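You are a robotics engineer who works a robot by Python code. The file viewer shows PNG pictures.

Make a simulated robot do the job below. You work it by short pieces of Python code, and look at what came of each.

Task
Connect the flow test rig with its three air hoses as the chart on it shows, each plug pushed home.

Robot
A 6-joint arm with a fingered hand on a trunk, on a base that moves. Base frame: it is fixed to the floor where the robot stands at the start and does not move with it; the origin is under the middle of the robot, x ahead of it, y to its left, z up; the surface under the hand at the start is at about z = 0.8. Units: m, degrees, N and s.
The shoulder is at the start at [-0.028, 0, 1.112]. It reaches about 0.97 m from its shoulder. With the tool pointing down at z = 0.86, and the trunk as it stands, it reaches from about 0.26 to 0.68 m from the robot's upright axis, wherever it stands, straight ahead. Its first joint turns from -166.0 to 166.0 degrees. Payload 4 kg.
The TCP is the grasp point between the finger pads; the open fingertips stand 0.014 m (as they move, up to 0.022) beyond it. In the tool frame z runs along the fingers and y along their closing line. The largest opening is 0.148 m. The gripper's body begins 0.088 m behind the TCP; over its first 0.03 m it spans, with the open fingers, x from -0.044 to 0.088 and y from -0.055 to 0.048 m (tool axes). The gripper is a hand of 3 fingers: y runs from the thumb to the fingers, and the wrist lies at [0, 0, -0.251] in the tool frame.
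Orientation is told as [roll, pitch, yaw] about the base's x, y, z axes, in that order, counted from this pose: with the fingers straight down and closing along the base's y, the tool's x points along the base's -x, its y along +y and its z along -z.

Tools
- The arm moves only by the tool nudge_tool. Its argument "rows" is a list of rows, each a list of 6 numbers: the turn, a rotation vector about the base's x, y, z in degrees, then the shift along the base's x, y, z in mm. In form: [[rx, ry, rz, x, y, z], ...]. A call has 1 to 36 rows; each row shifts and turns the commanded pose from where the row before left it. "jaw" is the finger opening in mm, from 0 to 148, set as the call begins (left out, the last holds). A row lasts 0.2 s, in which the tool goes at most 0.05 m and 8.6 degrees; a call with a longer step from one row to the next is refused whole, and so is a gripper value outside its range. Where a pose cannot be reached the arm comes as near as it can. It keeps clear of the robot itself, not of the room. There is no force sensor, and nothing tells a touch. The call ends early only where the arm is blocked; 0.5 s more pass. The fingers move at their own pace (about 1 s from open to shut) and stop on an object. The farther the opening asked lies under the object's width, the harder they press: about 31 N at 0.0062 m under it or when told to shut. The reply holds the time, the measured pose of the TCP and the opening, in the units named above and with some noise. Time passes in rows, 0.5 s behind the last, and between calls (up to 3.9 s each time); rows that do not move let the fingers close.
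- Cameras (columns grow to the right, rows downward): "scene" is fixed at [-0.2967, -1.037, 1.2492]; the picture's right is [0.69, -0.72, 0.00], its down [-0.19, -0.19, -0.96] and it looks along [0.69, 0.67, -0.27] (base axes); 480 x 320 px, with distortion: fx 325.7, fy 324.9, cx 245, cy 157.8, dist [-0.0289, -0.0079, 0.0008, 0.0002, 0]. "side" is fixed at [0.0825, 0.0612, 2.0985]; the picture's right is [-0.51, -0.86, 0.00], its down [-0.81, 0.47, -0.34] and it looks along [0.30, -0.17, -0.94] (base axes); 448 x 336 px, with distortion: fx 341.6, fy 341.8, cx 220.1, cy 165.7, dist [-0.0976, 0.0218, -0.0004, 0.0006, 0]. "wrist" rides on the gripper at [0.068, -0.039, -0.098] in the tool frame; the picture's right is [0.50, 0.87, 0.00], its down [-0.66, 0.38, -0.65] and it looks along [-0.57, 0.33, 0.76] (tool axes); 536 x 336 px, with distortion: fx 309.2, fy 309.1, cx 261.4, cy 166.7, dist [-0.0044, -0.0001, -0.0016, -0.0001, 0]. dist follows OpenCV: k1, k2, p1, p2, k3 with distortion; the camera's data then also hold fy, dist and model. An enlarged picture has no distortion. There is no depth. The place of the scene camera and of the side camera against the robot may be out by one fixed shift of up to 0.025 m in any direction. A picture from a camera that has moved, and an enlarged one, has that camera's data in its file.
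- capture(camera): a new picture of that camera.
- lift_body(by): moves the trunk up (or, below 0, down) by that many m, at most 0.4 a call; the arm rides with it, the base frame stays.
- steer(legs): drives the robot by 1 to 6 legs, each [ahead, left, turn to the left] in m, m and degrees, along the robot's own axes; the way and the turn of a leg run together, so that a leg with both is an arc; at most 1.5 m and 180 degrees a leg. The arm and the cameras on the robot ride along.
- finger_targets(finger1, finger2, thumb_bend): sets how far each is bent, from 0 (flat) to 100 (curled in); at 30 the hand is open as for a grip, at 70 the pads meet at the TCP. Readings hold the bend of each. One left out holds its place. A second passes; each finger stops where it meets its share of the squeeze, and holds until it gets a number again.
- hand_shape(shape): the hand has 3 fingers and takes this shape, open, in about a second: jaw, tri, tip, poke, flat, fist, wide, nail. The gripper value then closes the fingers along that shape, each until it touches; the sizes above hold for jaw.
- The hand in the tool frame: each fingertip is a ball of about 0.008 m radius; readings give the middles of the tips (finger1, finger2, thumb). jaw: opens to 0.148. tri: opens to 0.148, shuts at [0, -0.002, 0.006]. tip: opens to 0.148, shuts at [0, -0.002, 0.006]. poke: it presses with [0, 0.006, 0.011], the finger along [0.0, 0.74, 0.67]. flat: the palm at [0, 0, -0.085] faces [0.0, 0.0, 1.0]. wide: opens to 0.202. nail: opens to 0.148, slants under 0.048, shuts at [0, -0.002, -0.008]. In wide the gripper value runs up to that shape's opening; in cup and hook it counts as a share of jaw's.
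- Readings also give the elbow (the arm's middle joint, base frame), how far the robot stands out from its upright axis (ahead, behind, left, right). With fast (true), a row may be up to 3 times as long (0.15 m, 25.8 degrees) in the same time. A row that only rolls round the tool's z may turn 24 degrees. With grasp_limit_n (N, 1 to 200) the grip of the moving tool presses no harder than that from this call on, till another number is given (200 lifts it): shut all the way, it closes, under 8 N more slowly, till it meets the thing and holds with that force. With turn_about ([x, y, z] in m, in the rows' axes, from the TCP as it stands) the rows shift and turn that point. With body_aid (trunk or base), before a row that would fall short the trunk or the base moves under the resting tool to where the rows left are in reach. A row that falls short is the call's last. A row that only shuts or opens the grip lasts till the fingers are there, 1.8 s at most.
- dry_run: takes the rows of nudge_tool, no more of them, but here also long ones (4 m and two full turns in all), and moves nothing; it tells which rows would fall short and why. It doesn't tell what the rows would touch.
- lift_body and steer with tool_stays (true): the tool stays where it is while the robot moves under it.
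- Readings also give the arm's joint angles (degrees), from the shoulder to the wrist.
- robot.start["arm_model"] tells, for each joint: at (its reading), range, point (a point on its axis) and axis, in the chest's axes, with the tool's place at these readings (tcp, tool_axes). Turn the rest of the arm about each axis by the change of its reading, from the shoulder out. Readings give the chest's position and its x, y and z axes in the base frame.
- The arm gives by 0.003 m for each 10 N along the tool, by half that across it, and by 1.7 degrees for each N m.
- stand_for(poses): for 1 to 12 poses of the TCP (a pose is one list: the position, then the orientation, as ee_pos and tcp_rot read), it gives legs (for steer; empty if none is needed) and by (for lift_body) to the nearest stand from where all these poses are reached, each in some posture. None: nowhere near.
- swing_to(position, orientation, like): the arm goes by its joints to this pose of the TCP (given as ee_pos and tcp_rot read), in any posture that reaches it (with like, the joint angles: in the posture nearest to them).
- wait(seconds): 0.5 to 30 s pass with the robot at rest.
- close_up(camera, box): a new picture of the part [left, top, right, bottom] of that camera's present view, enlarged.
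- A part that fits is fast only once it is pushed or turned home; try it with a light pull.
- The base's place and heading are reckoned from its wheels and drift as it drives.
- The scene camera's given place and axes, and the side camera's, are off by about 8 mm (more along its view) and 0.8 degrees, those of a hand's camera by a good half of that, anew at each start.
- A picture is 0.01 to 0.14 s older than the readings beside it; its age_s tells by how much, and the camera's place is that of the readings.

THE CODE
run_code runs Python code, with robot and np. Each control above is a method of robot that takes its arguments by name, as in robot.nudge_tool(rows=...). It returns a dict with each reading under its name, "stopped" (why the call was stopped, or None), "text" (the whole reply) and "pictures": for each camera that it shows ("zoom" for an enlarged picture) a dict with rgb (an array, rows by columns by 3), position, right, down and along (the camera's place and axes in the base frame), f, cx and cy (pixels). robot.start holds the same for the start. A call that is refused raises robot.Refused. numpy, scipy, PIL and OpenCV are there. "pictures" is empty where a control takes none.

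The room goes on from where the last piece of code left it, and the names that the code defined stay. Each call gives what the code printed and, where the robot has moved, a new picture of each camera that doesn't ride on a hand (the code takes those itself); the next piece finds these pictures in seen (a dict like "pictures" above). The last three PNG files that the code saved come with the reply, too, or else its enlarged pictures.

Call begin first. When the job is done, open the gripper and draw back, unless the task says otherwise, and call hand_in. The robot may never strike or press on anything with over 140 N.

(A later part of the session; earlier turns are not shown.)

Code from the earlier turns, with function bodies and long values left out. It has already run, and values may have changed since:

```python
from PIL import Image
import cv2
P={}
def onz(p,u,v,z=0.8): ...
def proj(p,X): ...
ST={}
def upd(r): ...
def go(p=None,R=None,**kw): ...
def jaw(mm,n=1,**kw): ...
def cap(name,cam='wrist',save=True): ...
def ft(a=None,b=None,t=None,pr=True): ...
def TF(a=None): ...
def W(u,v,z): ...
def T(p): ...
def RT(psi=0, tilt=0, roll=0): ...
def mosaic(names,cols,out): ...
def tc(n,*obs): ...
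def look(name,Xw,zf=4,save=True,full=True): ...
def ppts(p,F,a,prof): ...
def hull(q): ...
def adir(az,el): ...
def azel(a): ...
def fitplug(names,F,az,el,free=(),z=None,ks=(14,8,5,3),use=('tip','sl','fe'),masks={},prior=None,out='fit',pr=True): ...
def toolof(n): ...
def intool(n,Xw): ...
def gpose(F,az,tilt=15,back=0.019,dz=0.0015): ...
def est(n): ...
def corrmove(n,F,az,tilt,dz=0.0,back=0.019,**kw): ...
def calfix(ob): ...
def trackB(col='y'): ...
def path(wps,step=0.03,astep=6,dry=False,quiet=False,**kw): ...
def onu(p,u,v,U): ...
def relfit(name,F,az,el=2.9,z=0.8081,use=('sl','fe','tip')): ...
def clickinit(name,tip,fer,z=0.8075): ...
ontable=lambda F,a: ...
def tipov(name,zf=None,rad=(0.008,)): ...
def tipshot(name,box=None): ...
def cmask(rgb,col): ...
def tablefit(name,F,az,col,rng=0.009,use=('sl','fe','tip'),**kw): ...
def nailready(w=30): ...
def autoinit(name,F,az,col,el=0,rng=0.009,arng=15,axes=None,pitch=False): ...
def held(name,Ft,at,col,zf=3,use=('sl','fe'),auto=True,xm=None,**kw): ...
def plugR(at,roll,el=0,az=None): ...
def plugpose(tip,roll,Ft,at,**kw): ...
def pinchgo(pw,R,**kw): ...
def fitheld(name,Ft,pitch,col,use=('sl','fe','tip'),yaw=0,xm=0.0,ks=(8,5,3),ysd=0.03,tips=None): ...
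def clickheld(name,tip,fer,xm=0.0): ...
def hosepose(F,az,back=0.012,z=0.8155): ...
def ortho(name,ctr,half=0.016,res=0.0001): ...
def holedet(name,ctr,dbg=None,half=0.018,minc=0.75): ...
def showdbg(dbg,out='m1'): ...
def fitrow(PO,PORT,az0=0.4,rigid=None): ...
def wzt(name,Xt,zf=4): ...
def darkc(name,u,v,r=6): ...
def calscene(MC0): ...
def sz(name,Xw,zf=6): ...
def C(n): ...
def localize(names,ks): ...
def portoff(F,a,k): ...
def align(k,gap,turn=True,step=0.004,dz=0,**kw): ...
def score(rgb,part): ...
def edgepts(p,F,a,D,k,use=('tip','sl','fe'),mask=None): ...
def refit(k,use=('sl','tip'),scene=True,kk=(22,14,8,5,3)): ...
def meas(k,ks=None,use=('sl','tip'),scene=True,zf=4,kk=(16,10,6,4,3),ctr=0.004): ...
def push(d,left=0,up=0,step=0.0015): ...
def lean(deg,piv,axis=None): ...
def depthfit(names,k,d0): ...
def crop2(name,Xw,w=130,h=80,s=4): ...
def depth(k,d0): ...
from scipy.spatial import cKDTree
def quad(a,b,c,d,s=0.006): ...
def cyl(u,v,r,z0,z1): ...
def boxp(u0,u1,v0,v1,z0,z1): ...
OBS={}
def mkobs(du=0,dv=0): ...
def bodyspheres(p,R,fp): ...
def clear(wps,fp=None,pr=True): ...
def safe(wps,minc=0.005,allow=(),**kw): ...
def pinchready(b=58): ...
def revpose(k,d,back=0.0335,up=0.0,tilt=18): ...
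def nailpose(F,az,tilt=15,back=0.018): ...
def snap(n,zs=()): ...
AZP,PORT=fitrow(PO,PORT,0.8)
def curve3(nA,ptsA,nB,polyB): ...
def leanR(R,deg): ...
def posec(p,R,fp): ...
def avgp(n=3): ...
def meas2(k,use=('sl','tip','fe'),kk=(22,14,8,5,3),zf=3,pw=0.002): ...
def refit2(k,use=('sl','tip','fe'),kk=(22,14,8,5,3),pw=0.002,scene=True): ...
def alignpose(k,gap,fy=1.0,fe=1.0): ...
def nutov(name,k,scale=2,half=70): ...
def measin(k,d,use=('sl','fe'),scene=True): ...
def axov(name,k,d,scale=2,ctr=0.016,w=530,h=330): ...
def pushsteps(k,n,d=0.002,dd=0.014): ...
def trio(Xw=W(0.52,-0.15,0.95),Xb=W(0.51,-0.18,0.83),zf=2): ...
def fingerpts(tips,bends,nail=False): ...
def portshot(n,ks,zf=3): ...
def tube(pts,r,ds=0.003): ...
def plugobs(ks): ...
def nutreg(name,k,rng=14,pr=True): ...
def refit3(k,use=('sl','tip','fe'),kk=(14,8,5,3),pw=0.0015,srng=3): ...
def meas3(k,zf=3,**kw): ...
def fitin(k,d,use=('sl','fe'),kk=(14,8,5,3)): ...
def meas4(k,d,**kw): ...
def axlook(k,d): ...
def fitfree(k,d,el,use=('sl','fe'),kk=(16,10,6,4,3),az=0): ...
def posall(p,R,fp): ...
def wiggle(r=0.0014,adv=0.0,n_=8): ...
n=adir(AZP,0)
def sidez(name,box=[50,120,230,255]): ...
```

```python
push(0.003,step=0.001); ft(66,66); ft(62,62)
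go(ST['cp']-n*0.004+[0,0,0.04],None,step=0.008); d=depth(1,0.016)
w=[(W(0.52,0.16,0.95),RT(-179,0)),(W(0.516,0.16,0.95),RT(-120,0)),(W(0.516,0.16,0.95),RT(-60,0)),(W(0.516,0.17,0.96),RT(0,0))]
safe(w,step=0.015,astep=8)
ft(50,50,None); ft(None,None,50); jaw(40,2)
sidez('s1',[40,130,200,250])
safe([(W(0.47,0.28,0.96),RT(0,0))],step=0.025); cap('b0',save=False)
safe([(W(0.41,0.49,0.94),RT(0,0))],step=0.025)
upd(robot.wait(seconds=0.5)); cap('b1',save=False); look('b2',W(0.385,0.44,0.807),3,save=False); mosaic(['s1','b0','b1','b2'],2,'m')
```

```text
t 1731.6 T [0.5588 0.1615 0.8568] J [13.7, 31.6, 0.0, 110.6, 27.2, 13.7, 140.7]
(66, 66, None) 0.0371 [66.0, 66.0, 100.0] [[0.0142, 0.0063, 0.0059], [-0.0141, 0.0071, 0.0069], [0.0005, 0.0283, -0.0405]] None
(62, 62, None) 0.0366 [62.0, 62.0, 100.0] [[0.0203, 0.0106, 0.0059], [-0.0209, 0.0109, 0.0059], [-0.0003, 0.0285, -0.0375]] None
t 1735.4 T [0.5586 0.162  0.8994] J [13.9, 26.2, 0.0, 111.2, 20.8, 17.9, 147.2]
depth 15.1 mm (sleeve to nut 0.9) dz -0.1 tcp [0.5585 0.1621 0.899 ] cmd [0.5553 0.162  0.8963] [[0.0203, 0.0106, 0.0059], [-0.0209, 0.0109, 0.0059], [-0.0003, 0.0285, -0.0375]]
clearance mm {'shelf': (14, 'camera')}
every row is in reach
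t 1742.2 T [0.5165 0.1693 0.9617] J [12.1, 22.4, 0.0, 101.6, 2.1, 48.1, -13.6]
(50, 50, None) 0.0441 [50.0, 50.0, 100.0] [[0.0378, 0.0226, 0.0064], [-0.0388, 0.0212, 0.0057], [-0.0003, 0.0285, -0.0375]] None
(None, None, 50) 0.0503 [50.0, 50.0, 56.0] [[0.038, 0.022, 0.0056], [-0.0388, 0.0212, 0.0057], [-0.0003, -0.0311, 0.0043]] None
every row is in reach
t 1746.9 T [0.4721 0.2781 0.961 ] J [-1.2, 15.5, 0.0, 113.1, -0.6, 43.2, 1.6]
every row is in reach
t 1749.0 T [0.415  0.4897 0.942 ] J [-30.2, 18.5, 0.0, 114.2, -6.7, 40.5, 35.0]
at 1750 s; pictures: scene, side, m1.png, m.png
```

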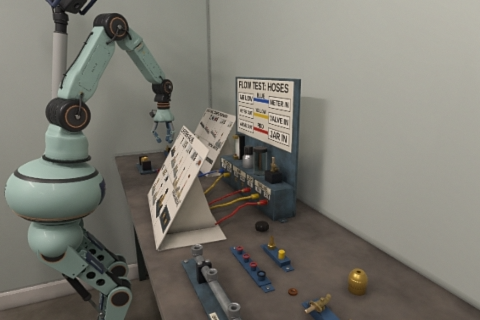

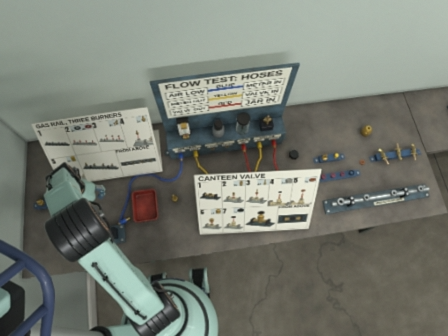

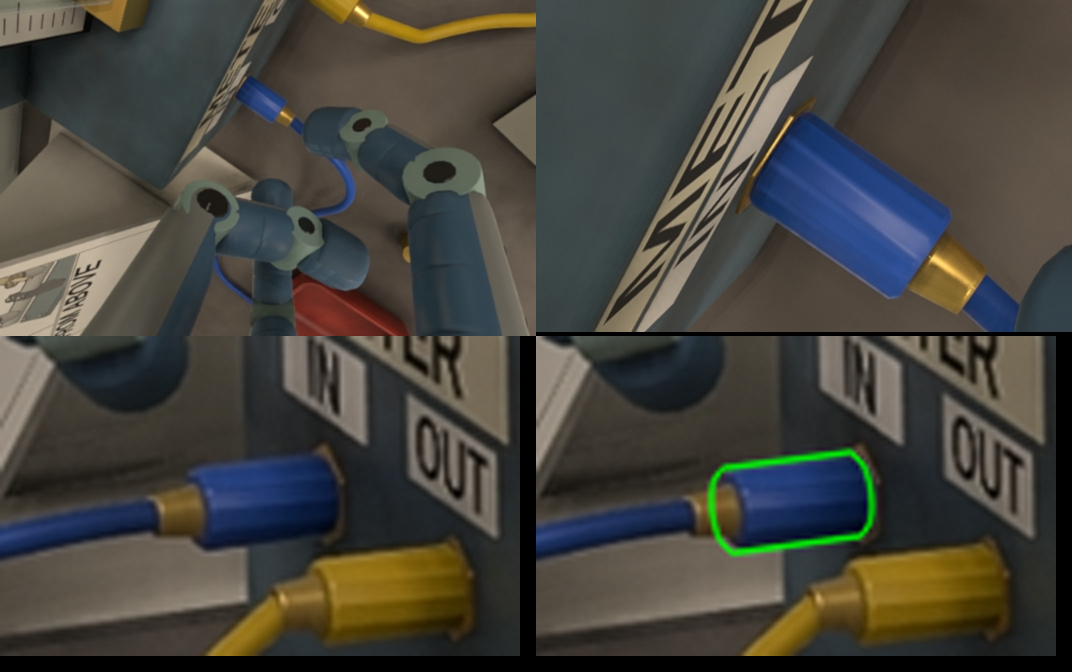

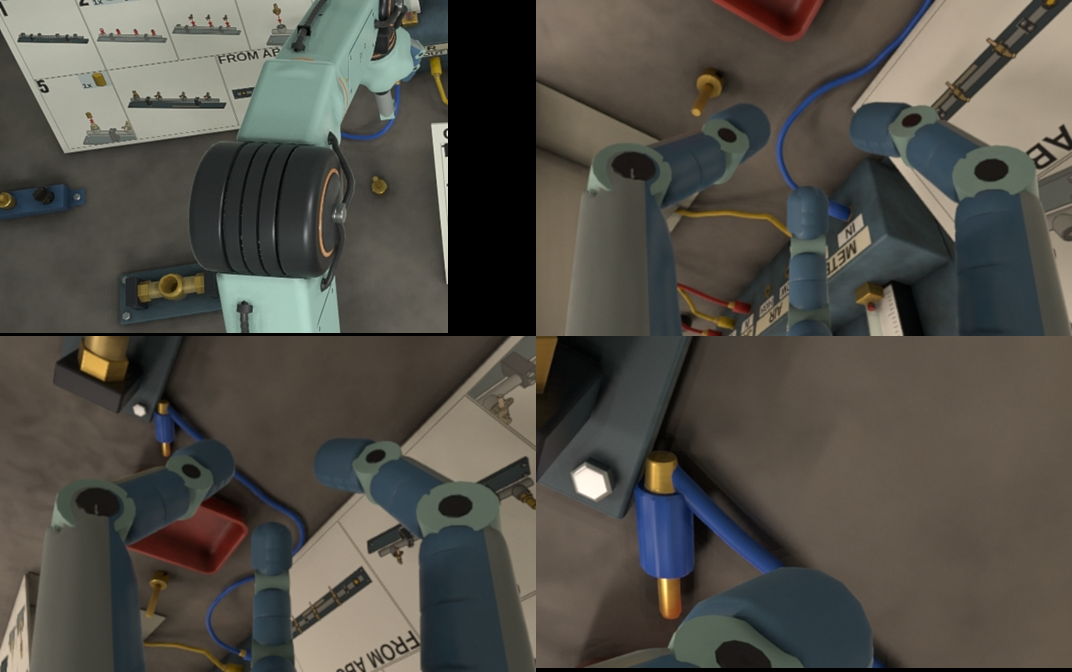

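```python
jaw(30,2)
safe([(W(0.43,0.43,0.91),RT(60,0))],step=0.02)
upd(robot.wait(seconds=0.5)); cap('b3',save=False)
safe([(W(0.42,0.46,0.90),RT(10,0))],step=0.02)
upd(robot.wait(seconds=0.5)); cap('b4',save=False)
for k in ('b3','b4','b1','b0'):
    Image.fromarray(P[k]['rgb']).resize((1072,672),Image.LANCZOS).save(k+'.png') if k in('b3','b4') else None
```

```text
every row is in reach
t 1752.9 T [0.4323 0.4274 0.9108] J [-21.5, 20.4, 0.0, 117.2, -5.1, 34.8, -34.5]
every row is in reach
t 1755.6 T [0.4227 0.4572 0.9005] J [-25.8, 22.1, 0.0, 116.8, -6.9, 33.9, 21.2]
at 1756 s; pictures: scene, side, b3.png, b4.png
```

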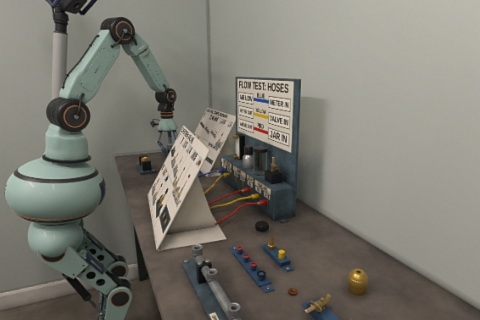

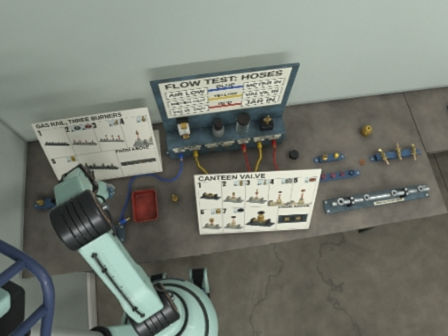

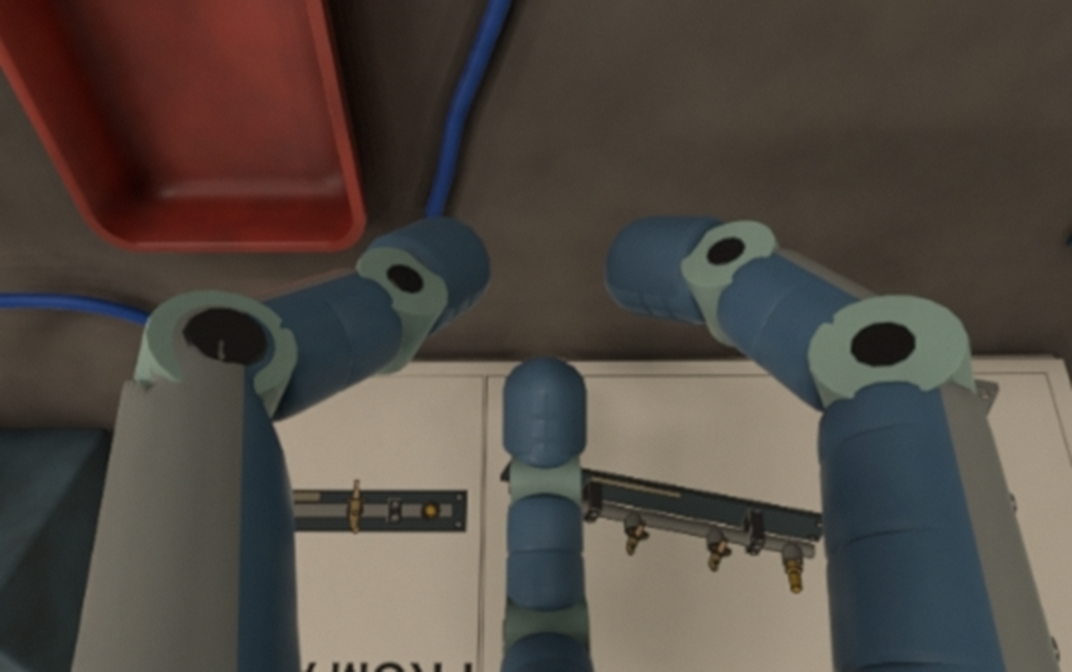

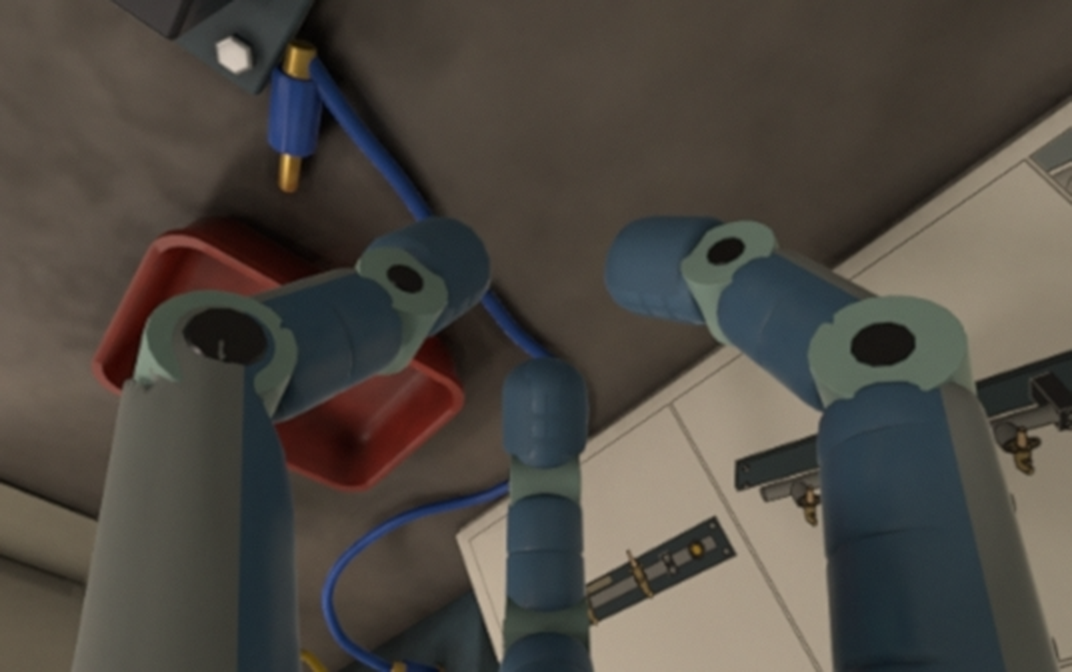

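```python
c=C('b4')
for nm,pts,z in (('hose',[(314,65),(340,110),(380,160),(420,210),(490,300),(535,352)],0.8035),('plug',[(301,48),(288,186)],0.8075),('plate',[(255,92),(315,0)],0.806),('tray',[(160,237),(195,232),(440,370),(462,392),(365,487),(97,370)],0.825)):
    print(nm,[T(onz(c,u/2,v/2,z))[:2].round(4).tolist() for u,v in pts])
c=C('b3')
for nm,pts,z in (('hose',[(500,0),(465,90),(447,150),(434,215)],0.8035),('tray',[(328,0),(364,220),(345,250),(115,250)],0.825)):
    print(nm,[T(onz(c,u/2,v/2,z))[:2].round(4).tolist() for u,v in pts])
c=C('b1'); print('hose',[T(onz(c,u,v-336,0.8035))[:2].round(3).tolist() for u,v in [(240,475),(270,497),(295,515),(305,535),(303,548)]])
c=C('b0'); print('hose',[T(onz(c,u-536,v,0.8035))[:2].round(3).tolist() for u,v in [(925,5),(905,38),(875,65),(840,80)]]); print('spindle',T(onz(c,709-536,82,0.805)))
print('spindle tri'); tc('top',('b0',697-536,112),('b1',151,612-336)); tc('flange',('b0',709-536,82),('b1',158,580-336))
```

```text
hose [[0.3531, 0.4291], [0.3661, 0.4219], [0.3849, 0.4156], [0.406, 0.4085], [0.4503, 0.3928], [0.4826, 0.3832]]
plug [[0.3481, 0.4328], [0.3655, 0.389]]
plate [[0.3431, 0.4109], [0.345, 0.4465]]
tray [[0.3414, 0.3558], [0.3495, 0.3654], [0.4475, 0.3663], [0.4616, 0.3619], [0.4658, 0.2782], [0.3439, 0.2762]]
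hose [[0.3916, 0.415], [0.4183, 0.4029], [0.4391, 0.3953], [0.4651, 0.3883]]
tray [[0.3869, 0.3694], [0.4547, 0.3678], [0.4669, 0.359], [0.4674, 0.2767]]
hose [[0.432, 0.398], [0.471, 0.389], [0.506, 0.382], [0.533, 0.362], [0.543, 0.343]]
hose [[0.538, 0.344], [0.542, 0.318], [0.535, 0.288], [0.517, 0.262]]
spindle [0.4173 0.202  0.805 ]
spindle tri
top [0.4197 0.1999 0.8511] [0.0005, 0.0005]
flange [0.4169 0.2048 0.8101] [0.0006, 0.0006]
at 1756 s; pictures: none, as the robot has not moved
```

```python
OBS['valve']=cKDTree(np.vstack([boxp(0.275,0.346,0.41,0.575,0.8,0.807),boxp(0.285,0.338,0.425,0.555,0.8,0.85),cyl(0.312,0.49,0.022,0.8,0.885)])@TF().T)
OBS['tray']=cKDTree(boxp(0.341,0.468,0.276,0.369,0.8,0.825)@TF().T)
OBS['small']=cKDTree(np.vstack([cyl(0.418,0.203,0.013,0.8,0.858),cyl(0.541,-0.303,0.019,0.8,0.82),boxp(0.45,0.50,0.64,0.78,0.8,0.86)])@TF().T)
jaw(19,2)
Rg=RT(71,0); pg=W(0.386,0.4152,0.8135)+Rg[:,1]*0.002
safe([(W(0.40,0.42,0.88),Rg),(pg+[0,0,0.025],Rg)],step=0.012,astep=7)
print(clear([(pg,Rg)]).keys())
upd(robot.wait(seconds=0.5)); cap('b3',save=False)
im=P['b3']['rgb'].copy(); c=C('b3')
for q in [pg+Rg@np.array(t) for t in ST['r']['fingertips']]+[W(0.386,0.4152,0.8035)]:
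    u,v=proj(c,q); cv2.circle(im,(int(u),int(v)),3,(0,255,0),1)
Image.fromarray(im).resize((1072,672),Image.LANCZOS).save('m.png'); print(T(avgp(2)-ST['cp']))
```

```text
clearance mm {'valve': (13, 'finger'), 'tray': (17, 'finger')}
every row is in reach
t 1760.0 T [0.389  0.4158 0.8382] J [-21.5, 26.0, 0.0, 126.4, -8.6, 19.9, -41.6]
clearance mm {'valve': (-1, 'finger'), 'tray': (0, 'finger')}
dict_keys(['sign', 'gas', 'rig', 'chart', 'shelf', 'wall', 'small', 'plugs', 'yhose', 'knob', 'valve', 'tray'])
[ 0.0021 -0.0014 -0.0002]
at 1762 s; pictures: scene, side, m.png
```

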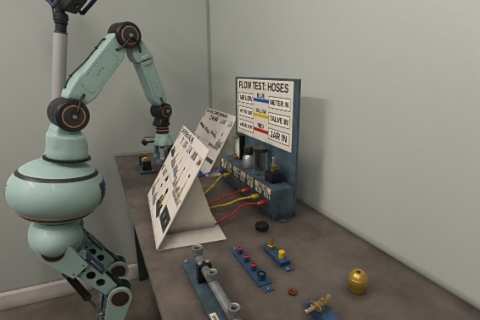

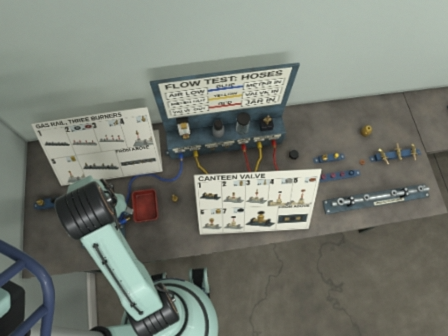

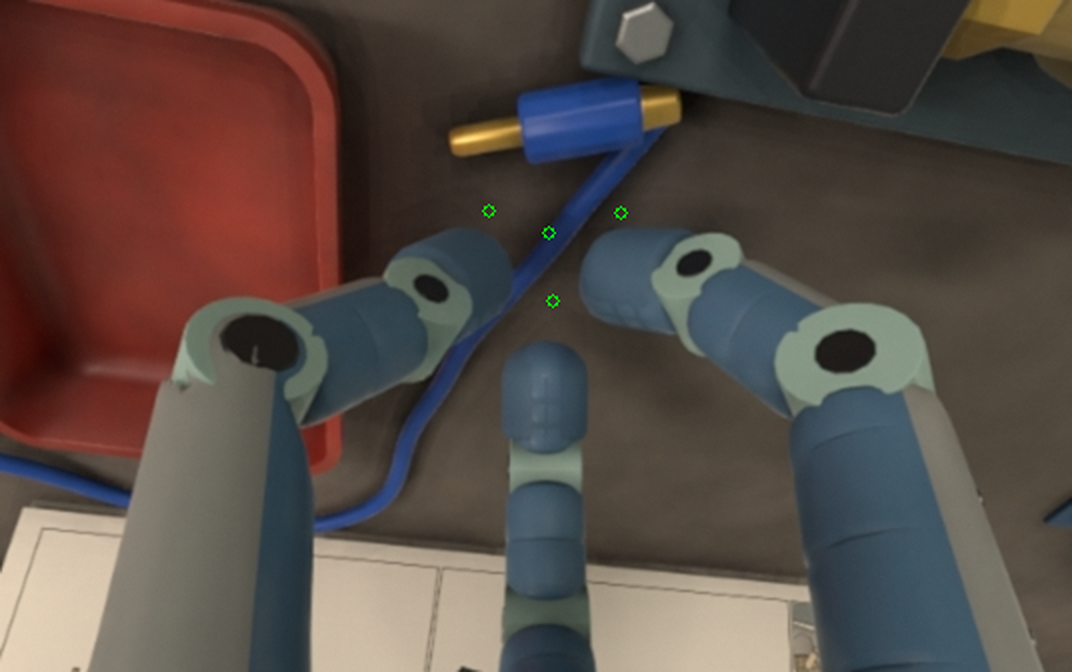

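```python
c=C('b3'); print('block',T(onz(c,810/2,95/2,0.806)),T(onz(c,905/2,110/2,0.806)),T(onz(c,810/2,95/2,0.83)),'plate',T(onz(c,585/2,65/2,0.806)),T(onz(c,1070/2,160/2,0.806)))
print('hose',[T(onz(c,u/2,v/2,0.8035))[:2].round(4).tolist() for u,v in [(620,165),(585,200),(548,245),(520,285)]],'tray',T(onz(c,338/2,200/2,0.825)),T(onz(c,335/2,100/2,0.825)))
OBS['valve']=cKDTree(np.vstack([boxp(0.275,0.346,0.41,0.575,0.8,0.807),boxp(0.285,0.335,0.43,0.555,0.8,0.835),cyl(0.312,0.49,0.02,0.8,0.885)])@TF().T)
jaw(15,2); upd(robot.wait(seconds=0.5))
Rg=RT(71,-3); pg=W(0.390,0.4135,0.8138)+Rg[:,1]*0.0035
clear([(pg,Rg)]); print(T(pg),T(Rg[:,2]),ST['r']['fingertips'])
```

```text
block [0.3409 0.4618 0.806 ] [0.3399 0.4834 0.806 ] [0.3345 0.4494 0.83  ] plate [0.3442 0.4135 0.806 ] [0.3429 0.527  0.806 ]
hose [[0.365, 0.4276], [0.3754, 0.422], [0.3897, 0.416], [0.4036, 0.4114]] tray [0.3741 0.368  0.825 ] [0.3535 0.3675 0.825 ]
clearance mm {'valve': (12, 'finger'), 'tray': (4, 'finger')}
[0.3911 0.4168 0.8136] [-0.017  -0.0495 -0.9986] [[0.0125, 0.0072, 0.0051], [-0.0131, 0.0083, 0.006], [0.0004, -0.0146, 0.0058]]
at 1763 s; pictures: scene, side
```

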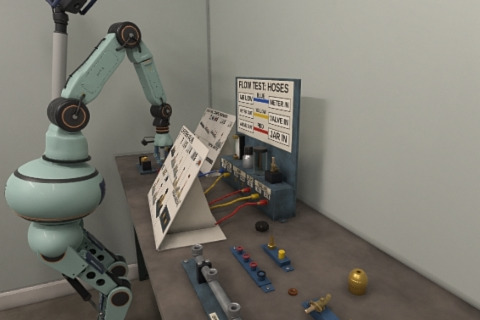

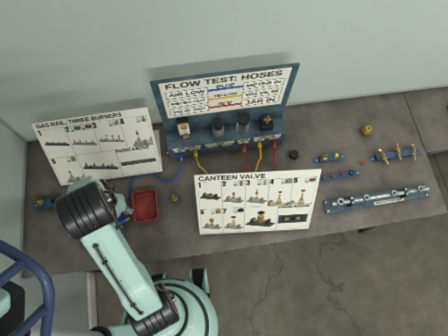

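```python
e=avgp(2)-ST['cp']; pg=W(0.390,0.4158,0.8142)+Rg[:,1]*0.0035
go(pg-e+[0,0,0.012],Rg,step=0.005); go(pg-e,Rg,step=0.003); print(T(avgp(2)-pg))
cap('g0',save=False)
jaw(1.5,4,grasp_limit_n=18); upd(robot.wait(seconds=0.5)); print(ST['r']['fingertips'],ST['r']['gripper_width'],ST['r']['bend'])
cap('g1',save=False)
go(ST['cp']+W(0.004,0.002,0.025),None,step=0.005); upd(robot.wait(seconds=0.5)); cap('g2',save=False)
go(ST['cp']+W(0.012,0.006,0.045),None,step=0.006); upd(robot.wait(seconds=1)); cap('g3',save=False)
mosaic(['g0','g1','g2','g3'],2,'m'); print(ST['r']['fingertips'],ST['r']['gripper_width'],ST['r']['bend'])
```

```text
t 1765.2 T [0.392  0.419  0.8263] J [-23.2, 29.1, 0.0, 123.8, -14.9, 22.3, -33.9]
t 1766.3 T [0.3916 0.4186 0.8156] J [-23.1, 30.7, 0.0, 123.5, -15.8, 21.0, -33.1]
[ 0.0004 -0.0005  0.0017]
[[0.0048, 0.003, 0.0048], [-0.0061, 0.0041, 0.0065], [-0.0005, -0.0075, 0.0074]] 0.0001 [71.0, 70.0, 70.0]
t 1770.7 T [0.3944 0.4221 0.8403] J [-23.4, 27.3, 0.0, 123.1, -13.6, 24.6, -35.2]
t 1773.4 T [0.4068 0.4255 0.8836] J [-23.7, 22.3, 0.0, 120.7, -10.7, 31.9, -38.2]
[[0.0048, 0.003, 0.0048], [-0.0036, 0.0031, 0.006], [-0.0005, -0.0075, 0.0074]] 0.0001 [71.0, 71.0, 70.0]
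at 1776 s; pictures: scene, side, m.png
```

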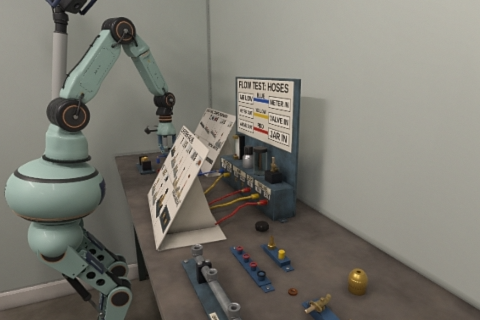

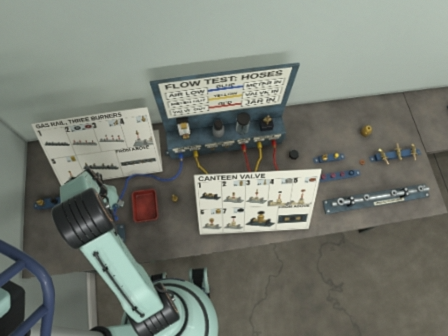

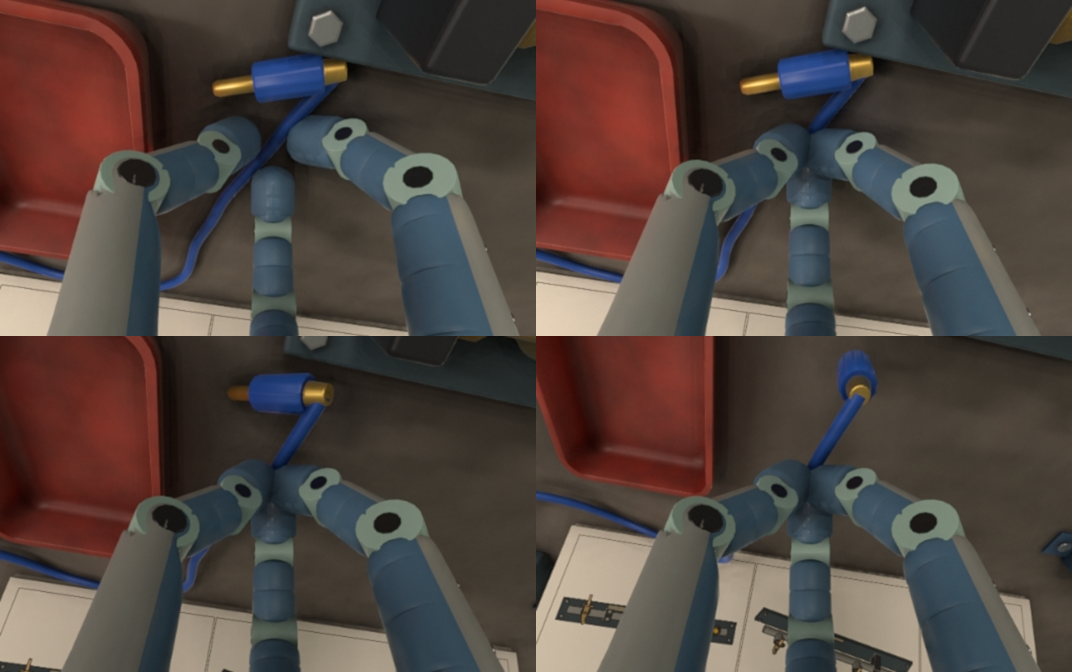

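```python
hd=adir(147,0); Rl=RT(57,0); Fer=W(0.44,0.47,0.0); Tip=Fer+hd*0.048
e=avgp(2)-ST['cp']
p0=Tip-hd*0.041; p0[2]=0.882
safe([(p0-e,Rl)],step=0.008,astep=3); upd(robot.wait(seconds=1.5)); cap('g0',save=False); print(ST['r']['fingertips'])
wps=[]
for th in (0,15,30,45,60,75,87):
    t=np.radians(th); q=Tip-hd*(0.041+0.048*np.sin(t)); q[2]=0.8125+0.046*np.cos(t); wps.append((q-e,Rl))
clear(wps)
path(wps[:4],step=0.005); cap('g1',save=False)
path(wps[4:],step=0.004); upd(robot.wait(seconds=0.5)); cap('g2',save=False); sidez('g3',[60,150,200,255])
mosaic(['g0','g1','g2','g3'],2,'m')
```

```text
every row is in reach
t 1780.0 T [0.4348 0.4762 0.8823] J [-26.9, 26.3, 0.0, 113.0, -6.6, 33.7, -24.8]
[[0.0048, 0.003, 0.0048], [-0.0036, 0.0031, 0.006], [-0.0005, -0.0075, 0.0074]]
t 1785.9 T [0.4641 0.4559 0.8461] J [-22.9, 32.3, 0.0, 109.3, -6.1, 31.2, -29.1]
t 1788.4 T [0.4742 0.4494 0.8167] J [-21.4, 36.6, 0.0, 107.2, -6.2, 28.7, -30.3]
at 1789 s; pictures: scene, side, m.png
```

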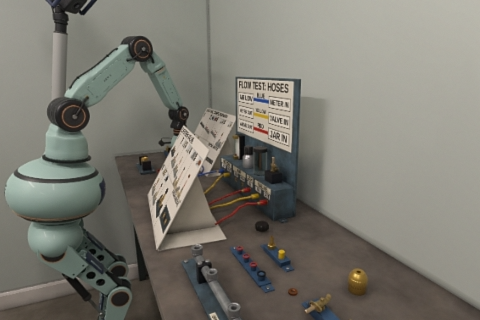

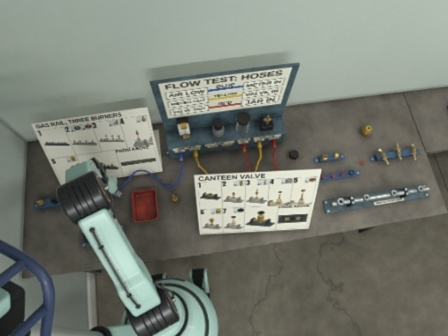

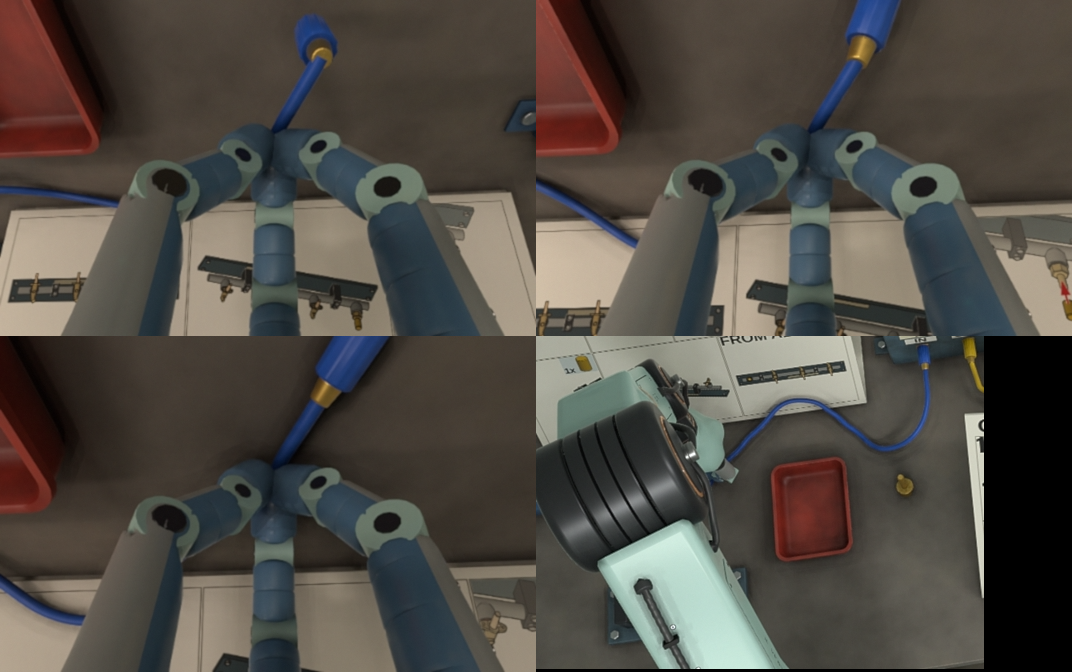

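```python
jaw(5,3,grasp_limit_n=3); jaw(11,3); jaw(20,3); upd(robot.wait(seconds=0.5)); cap('g0',save=False)
go(ST['cp']+[0,0,0.06],None,step=0.008)
safe([(W(0.44,0.47,0.90),RT(0,0)),(W(0.44,0.47,0.90),RT(-60,0)),(W(0.447,0.467,0.87),RT(-123,0))],step=0.012,astep=8)
upd(robot.wait(seconds=0.5)); cap('g1',save=False); look('h0',Fer+hd*0.02+[0,0,0.807],3,save=False); sidez('g3',[60,150,200,255])
mosaic(['g0','g1','h0','g3'],2,'m')
```

```text
t 1795.2 T [0.4747 0.4476 0.8769] J [-21.7, 29.2, 0.0, 107.9, -5.2, 35.5, -31.3]
every row is in reach
t 1800.4 T [0.4482 0.4648 0.8702] J [-24.8, 28.6, 0.0, 111.4, -6.4, 32.9, 152.9]
at 1801 s; pictures: scene, side, m.png
```

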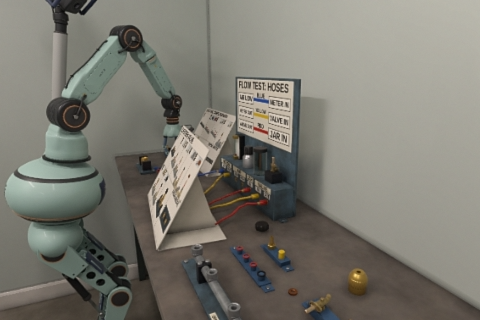

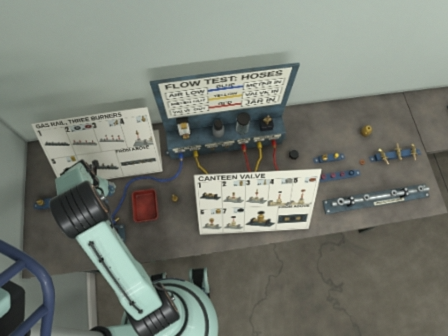

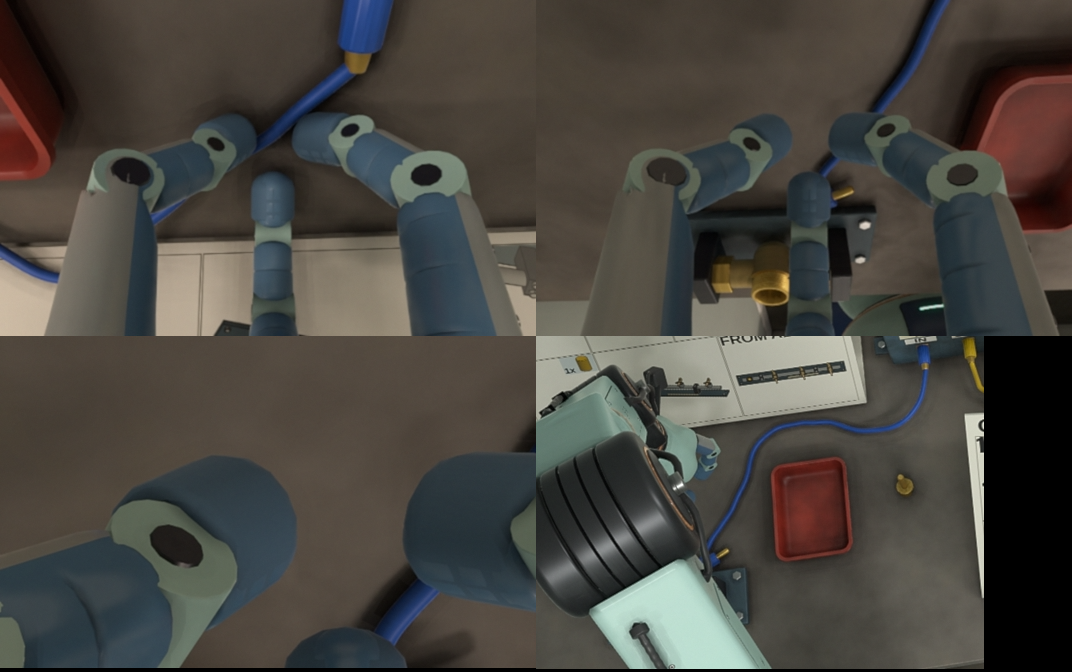

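```python
jaw(30,2)
safe([(W(0.44,0.47,0.90),RT(-60,0)),(W(0.42,0.47,0.90),RT(0,0)),(W(0.39,0.46,0.875),RT(55,0))],step=0.015,astep=8)
upd(robot.wait(seconds=0.5)); cap('b3',save=False); Image.fromarray(P['b3']['rgb']).resize((1072,672),Image.LANCZOS).save('m.png')
```

```text
every row is in reach
t 1806.7 T [0.3918 0.4574 0.8754] J [-27.1, 22.7, 0.0, 122.5, -7.6, 27.6, -21.2]
at 1807 s; pictures: scene, side, m.png
```

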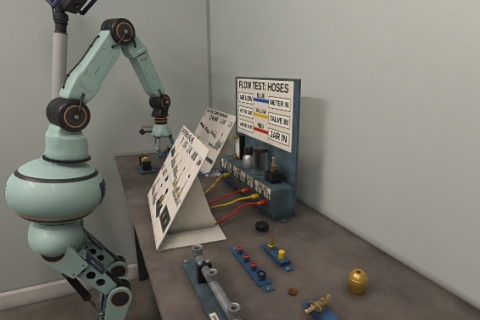

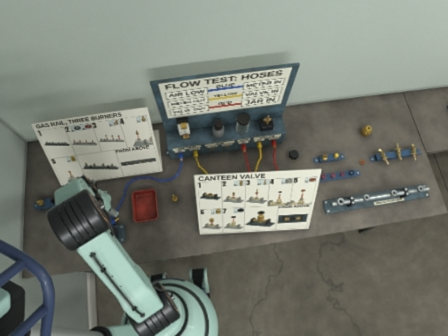

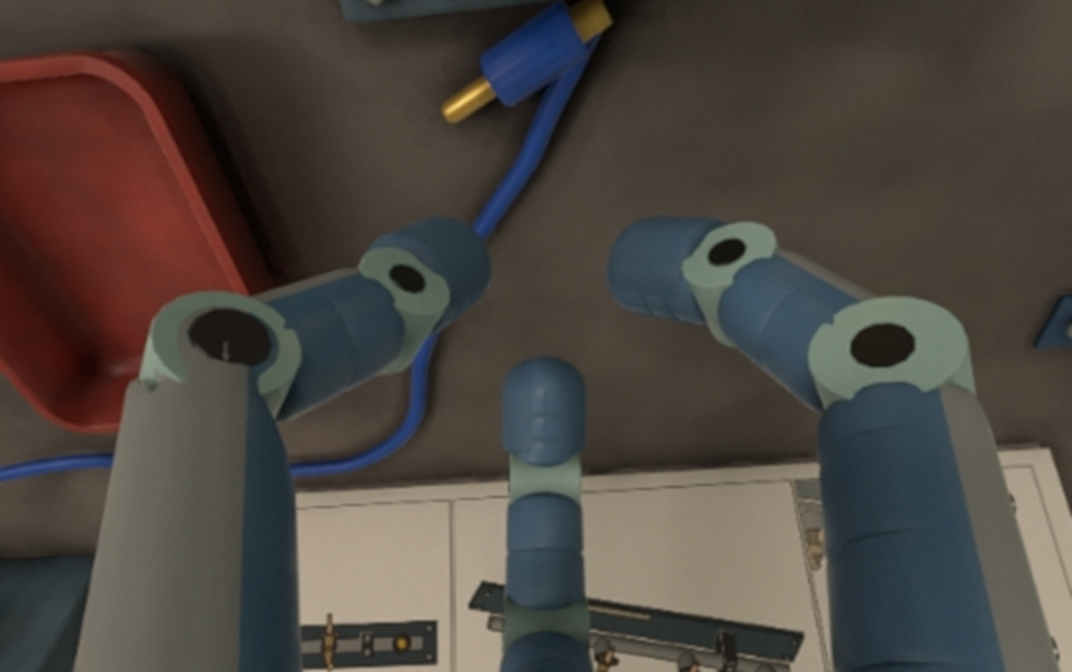

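```python
c=C('b3')
print('hose',[T(onz(c,u/2,v/2,0.8035))[:2].round(4).tolist() for u,v in [(590,45),(560,90),(530,160),(485,230),(425,350),(415,420),(380,455),(300,470),(100,462),(5,472)]])
print('plug',[T(onz(c,u/2,v/2,0.8075))[:2].round(4).tolist() for u,v in [(603,14),(450,112)]],'tray',T(onz(c,95/2,55/2,0.825)),T(onz(c,160/2,130/2,0.825)),'device',T(onz(c,1037/2,347/2,0.804)),T(onz(c,1068/2,297/2,0.804)))
g=P['g3']; 
pts=[(925,369,0.85),(922,392,0.845),(912,414,0.832),(892,427,0.818),(865,431,0.807),(835,425,0.8035),(805,423,0.8035),(775,430,0.8035),(757,444,0.8035),(750,462,0.8035),(745,485,0.8035),(732,508,0.8035),(716,530,0.8035),(709,548,0.8035)]
Q=np.array([T(onz(g,u-536,v-336,z)) for u,v,z in pts]); print(Q.round(3)); print('len',np.linalg.norm(np.diff(Q,axis=0),axis=1).sum())
print('spindle',T(onz(g,905-536,486-336,0.81)),'port1 nut',T(onz(g,923-536,346-336,0.851)))
```

```text
hose [[0.3566, 0.4731], [0.3674, 0.4648], [0.3868, 0.455], [0.4091, 0.4388], [0.4583, 0.4097], [0.4966, 0.398], [0.5181, 0.3779], [0.5256, 0.3393], [0.5126, 0.2517], [0.5162, 0.2041]]
plug [[0.3486, 0.4762], [0.3692, 0.4346]] tray [0.3424 0.3582 0.825 ] [0.3608 0.3648 0.825 ] device [0.4765 0.6356 0.804 ] [0.4532 0.6358 0.804 ]
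[[0.552 0.168 0.85 ]
 [0.523 0.176 0.845]
 [0.5   0.192 0.832]
 [0.492 0.22  0.818]
 [0.495 0.256 0.807]
 [0.51  0.295 0.804]
 [0.518 0.333 0.804]
 [0.514 0.372 0.804]
 [0.499 0.396 0.804]
 [0.476 0.406 0.803]
 [0.447 0.414 0.804]
 [0.419 0.431 0.804]
 [0.394 0.452 0.804]
 [0.373 0.462 0.804]]
len 0.4235223849643819
spindle [0.4141 0.2126 0.81  ] port1 nut [0.5829 0.1673 0.851 ]
at 1807 s; pictures: none, as the robot has not moved
```

```python
OBS['valve']=cKDTree(np.vstack([boxp(0.275,0.346,0.41,0.575,0.8,0.807),boxp(0.285,0.341,0.43,0.555,0.8,0.835),cyl(0.312,0.49,0.02,0.8,0.885)])@TF().T)
OBS['small']=cKDTree(np.vstack([cyl(0.418,0.203,0.013,0.8,0.858),cyl(0.541,-0.303,0.019,0.8,0.82),boxp(0.45,0.48,0.635,0.66,0.8,0.805),boxp(0.445,0.485,0.655,0.78,0.8,0.86)])@TF().T)
jaw(16,2,grasp_limit_n=200); upd(robot.wait(seconds=0.5))
Rg=RT(58,0); hp=W(0.389,0.4535,0.8138); pg=hp+Rg[:,1]*0.003
safe([(pg+[0,0,0.022],Rg)],step=0.01); e=avgp(2)-ST['cp']; clear([(pg,Rg)])
cap('b3',save=False); im=P['b3']['rgb'].copy(); c=C('b3')
for q in [pg+Rg@np.array(t) for t in ST['r']['fingertips']]+[hp*[1,1,0]+[0,0,0.8035]]:
    u,v=proj(c,q); cv2.circle(im,(int(u),int(v)),3,(0,255,0),1)
Image.fromarray(im).resize((1072,672),Image.LANCZOS).save('m.png'); print(T(e))
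```

```text
clearance mm {'valve': (20, 'finger')}
every row is in reach
t 1810.0 T [0.3934 0.4554 0.837 ] J [-26.4, 28.2, 0.0, 122.3, -9.7, 22.3, -22.7]
clearance mm {'valve': (15, 'finger')}
[ 0.0029 -0.0007  0.0014]
at 1811 s; pictures: scene, side, m.png
```

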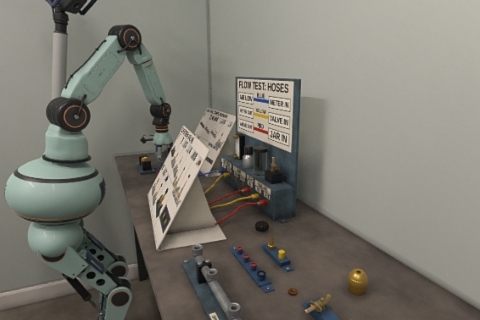

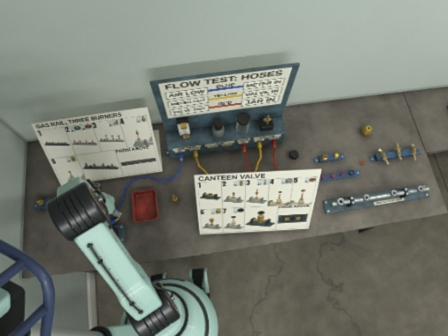

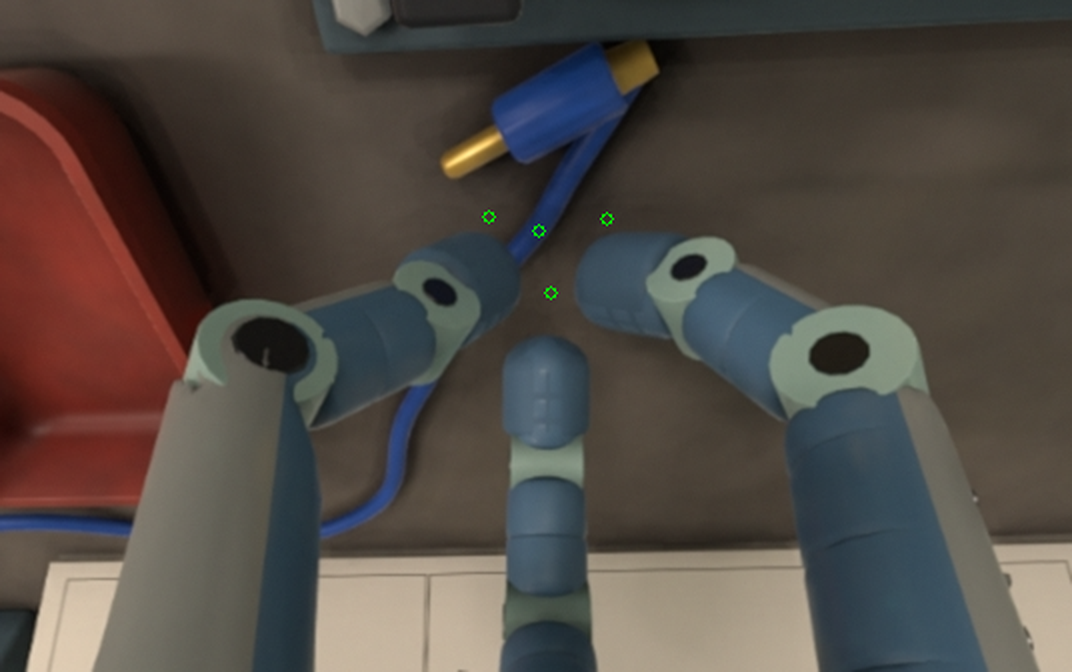

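```python
go(pg-e+[0,0,0.010],Rg,step=0.005); go(pg-e,Rg,step=0.003); e=avgp(2)-ST['cp']; print(T(avgp(2)-pg))
go(pg-e,Rg,step=0.002)
jaw(1.5,4,grasp_limit_n=18); upd(robot.wait(seconds=0.5)); print(ST['r']['fingertips'],ST['r']['gripper_width'],ST['r']['bend'])
go(ST['cp']+W(0.008,0.004,0.03),None,step=0.005); cap('g0',save=False)
go(ST['cp']+W(0.012,0.012,0.04),None,step=0.006); upd(robot.wait(seconds=0.5)); cap('g1',save=False)
A1=PORT[1]-n*0.032
def atchord(L,hdg,z): q=A1+adir(hdg,0)*L; q[2]=z; return q
safe([(atchord(0.362,110,0.885),RT(40,0)),(atchord(0.372,104,0.885),RT(22,0))],step=0.008,astep=3); upd(robot.wait(seconds=0.5)); cap('g2',save=False); sidez('g3',[50,140,200,252])
mosaic(['g0','g1','g2','g3'],2,'m'); print(ST['r']['fingertips'],ST['r']['gripper_width'],ST['r']['bend'])
```

```text
t 1812.0 T [0.3901 0.4535 0.8239] J [-26.3, 29.8, 0.0, 122.8, -10.6, 20.2, -21.8]
t 1812.9 T [0.3902 0.4549 0.8147] J [-26.4, 31.2, 0.0, 122.6, -11.3, 19.0, -21.0]
[-0.0002 -0.001   0.0011]
t 1815.3 T [0.3905 0.4553 0.815 ] J [-26.4, 31.2, 0.0, 122.5, -11.4, 19.1, -20.8]
[[0.0068, 0.003, 0.0063], [-0.0068, 0.0033, 0.0063], [0.0005, -0.0091, 0.0088]] 0.0 [70.0, 69.0, 70.0]
t 1819.3 T [0.3994 0.461  0.8417] J [-26.8, 28.1, 0.0, 121.0, -9.3, 23.7, -22.8]
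t 1821.2 T [0.4107 0.4705 0.8821] J [-27.7, 24.2, 0.0, 118.0, -7.6, 30.6, -23.9]
every row is in reach
t 1826.1 T [0.4724 0.5183 0.885 ] J [-29.2, 31.6, 0.0, 101.7, -6.1, 39.8, 11.6]
[[0.0066, 0.0017, 0.0061], [-0.0007, 0.0032, 0.005], [-0.0002, -0.008, 0.0072]] 0.0 [70.0, 72.0, 70.0]
at 1828 s; pictures: scene, side, m.png
```

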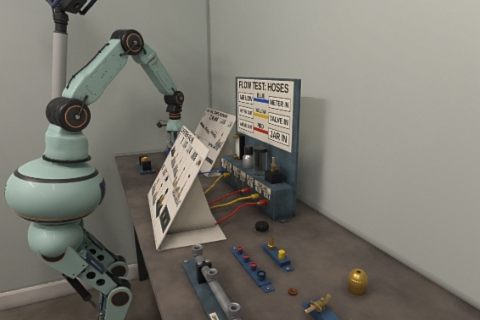

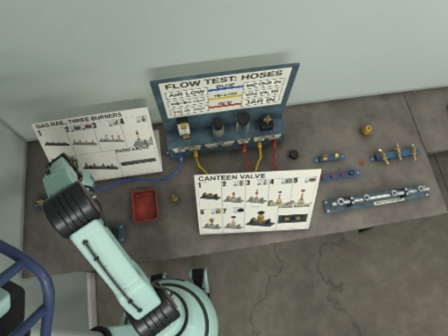

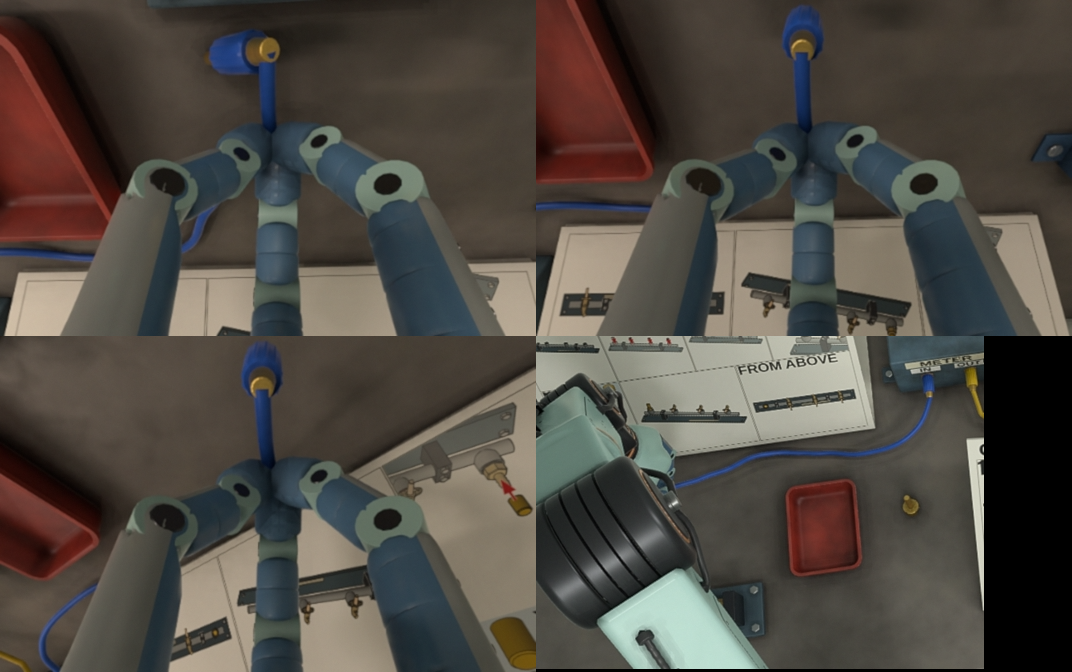

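```python
e=avgp(2)-ST['cp']; Rl=RT(14,0)
g0_=atchord(0.378,106,0.885); print(T(g0_))
safe([(g0_-e,Rl)],step=0.004,astep=3); upd(robot.wait(seconds=1.0)); cap('g0',save=False)
hd=adir(120,0); wps=[]
for th in (0,15,30,45,60,75,87):
    t=np.radians(th); q=g0_-hd*min(0.048*np.sin(t),0.038); q[2]=0.8125+0.046*np.cos(t); wps.append((q-e,Rl))
clear(wps)
path(wps[:4],step=0.005); cap('g1',save=False)
path(wps[4:],step=0.004); upd(robot.wait(seconds=3)); cap('g2',save=False)
jaw(5,3,grasp_limit_n=3); jaw(11,3); upd(robot.wait(seconds=1)); cap('g3',save=False); sidez('s1',[50,140,200,252]); mosaic(['s1'],1,'m1')
mosaic(['g0','g1','g2','g3'],2,'m')
```

```text
[0.4547 0.5236 0.885 ]
every row is in reach
t 1831.6 T [0.4528 0.5224 0.8861] J [-30.8, 30.2, 0.0, 104.9, -6.9, 38.2, 21.8]
t 1836.5 T [0.4707 0.4962 0.8464] J [-26.7, 34.8, 0.0, 104.3, -6.6, 33.9, 17.7]
t 1838.6 T [0.4717 0.4905 0.8175] J [-26.0, 38.1, 0.0, 104.1, -7.1, 30.7, 17.7]
at 1845 s; pictures: scene, side, m1.png, m.png
```

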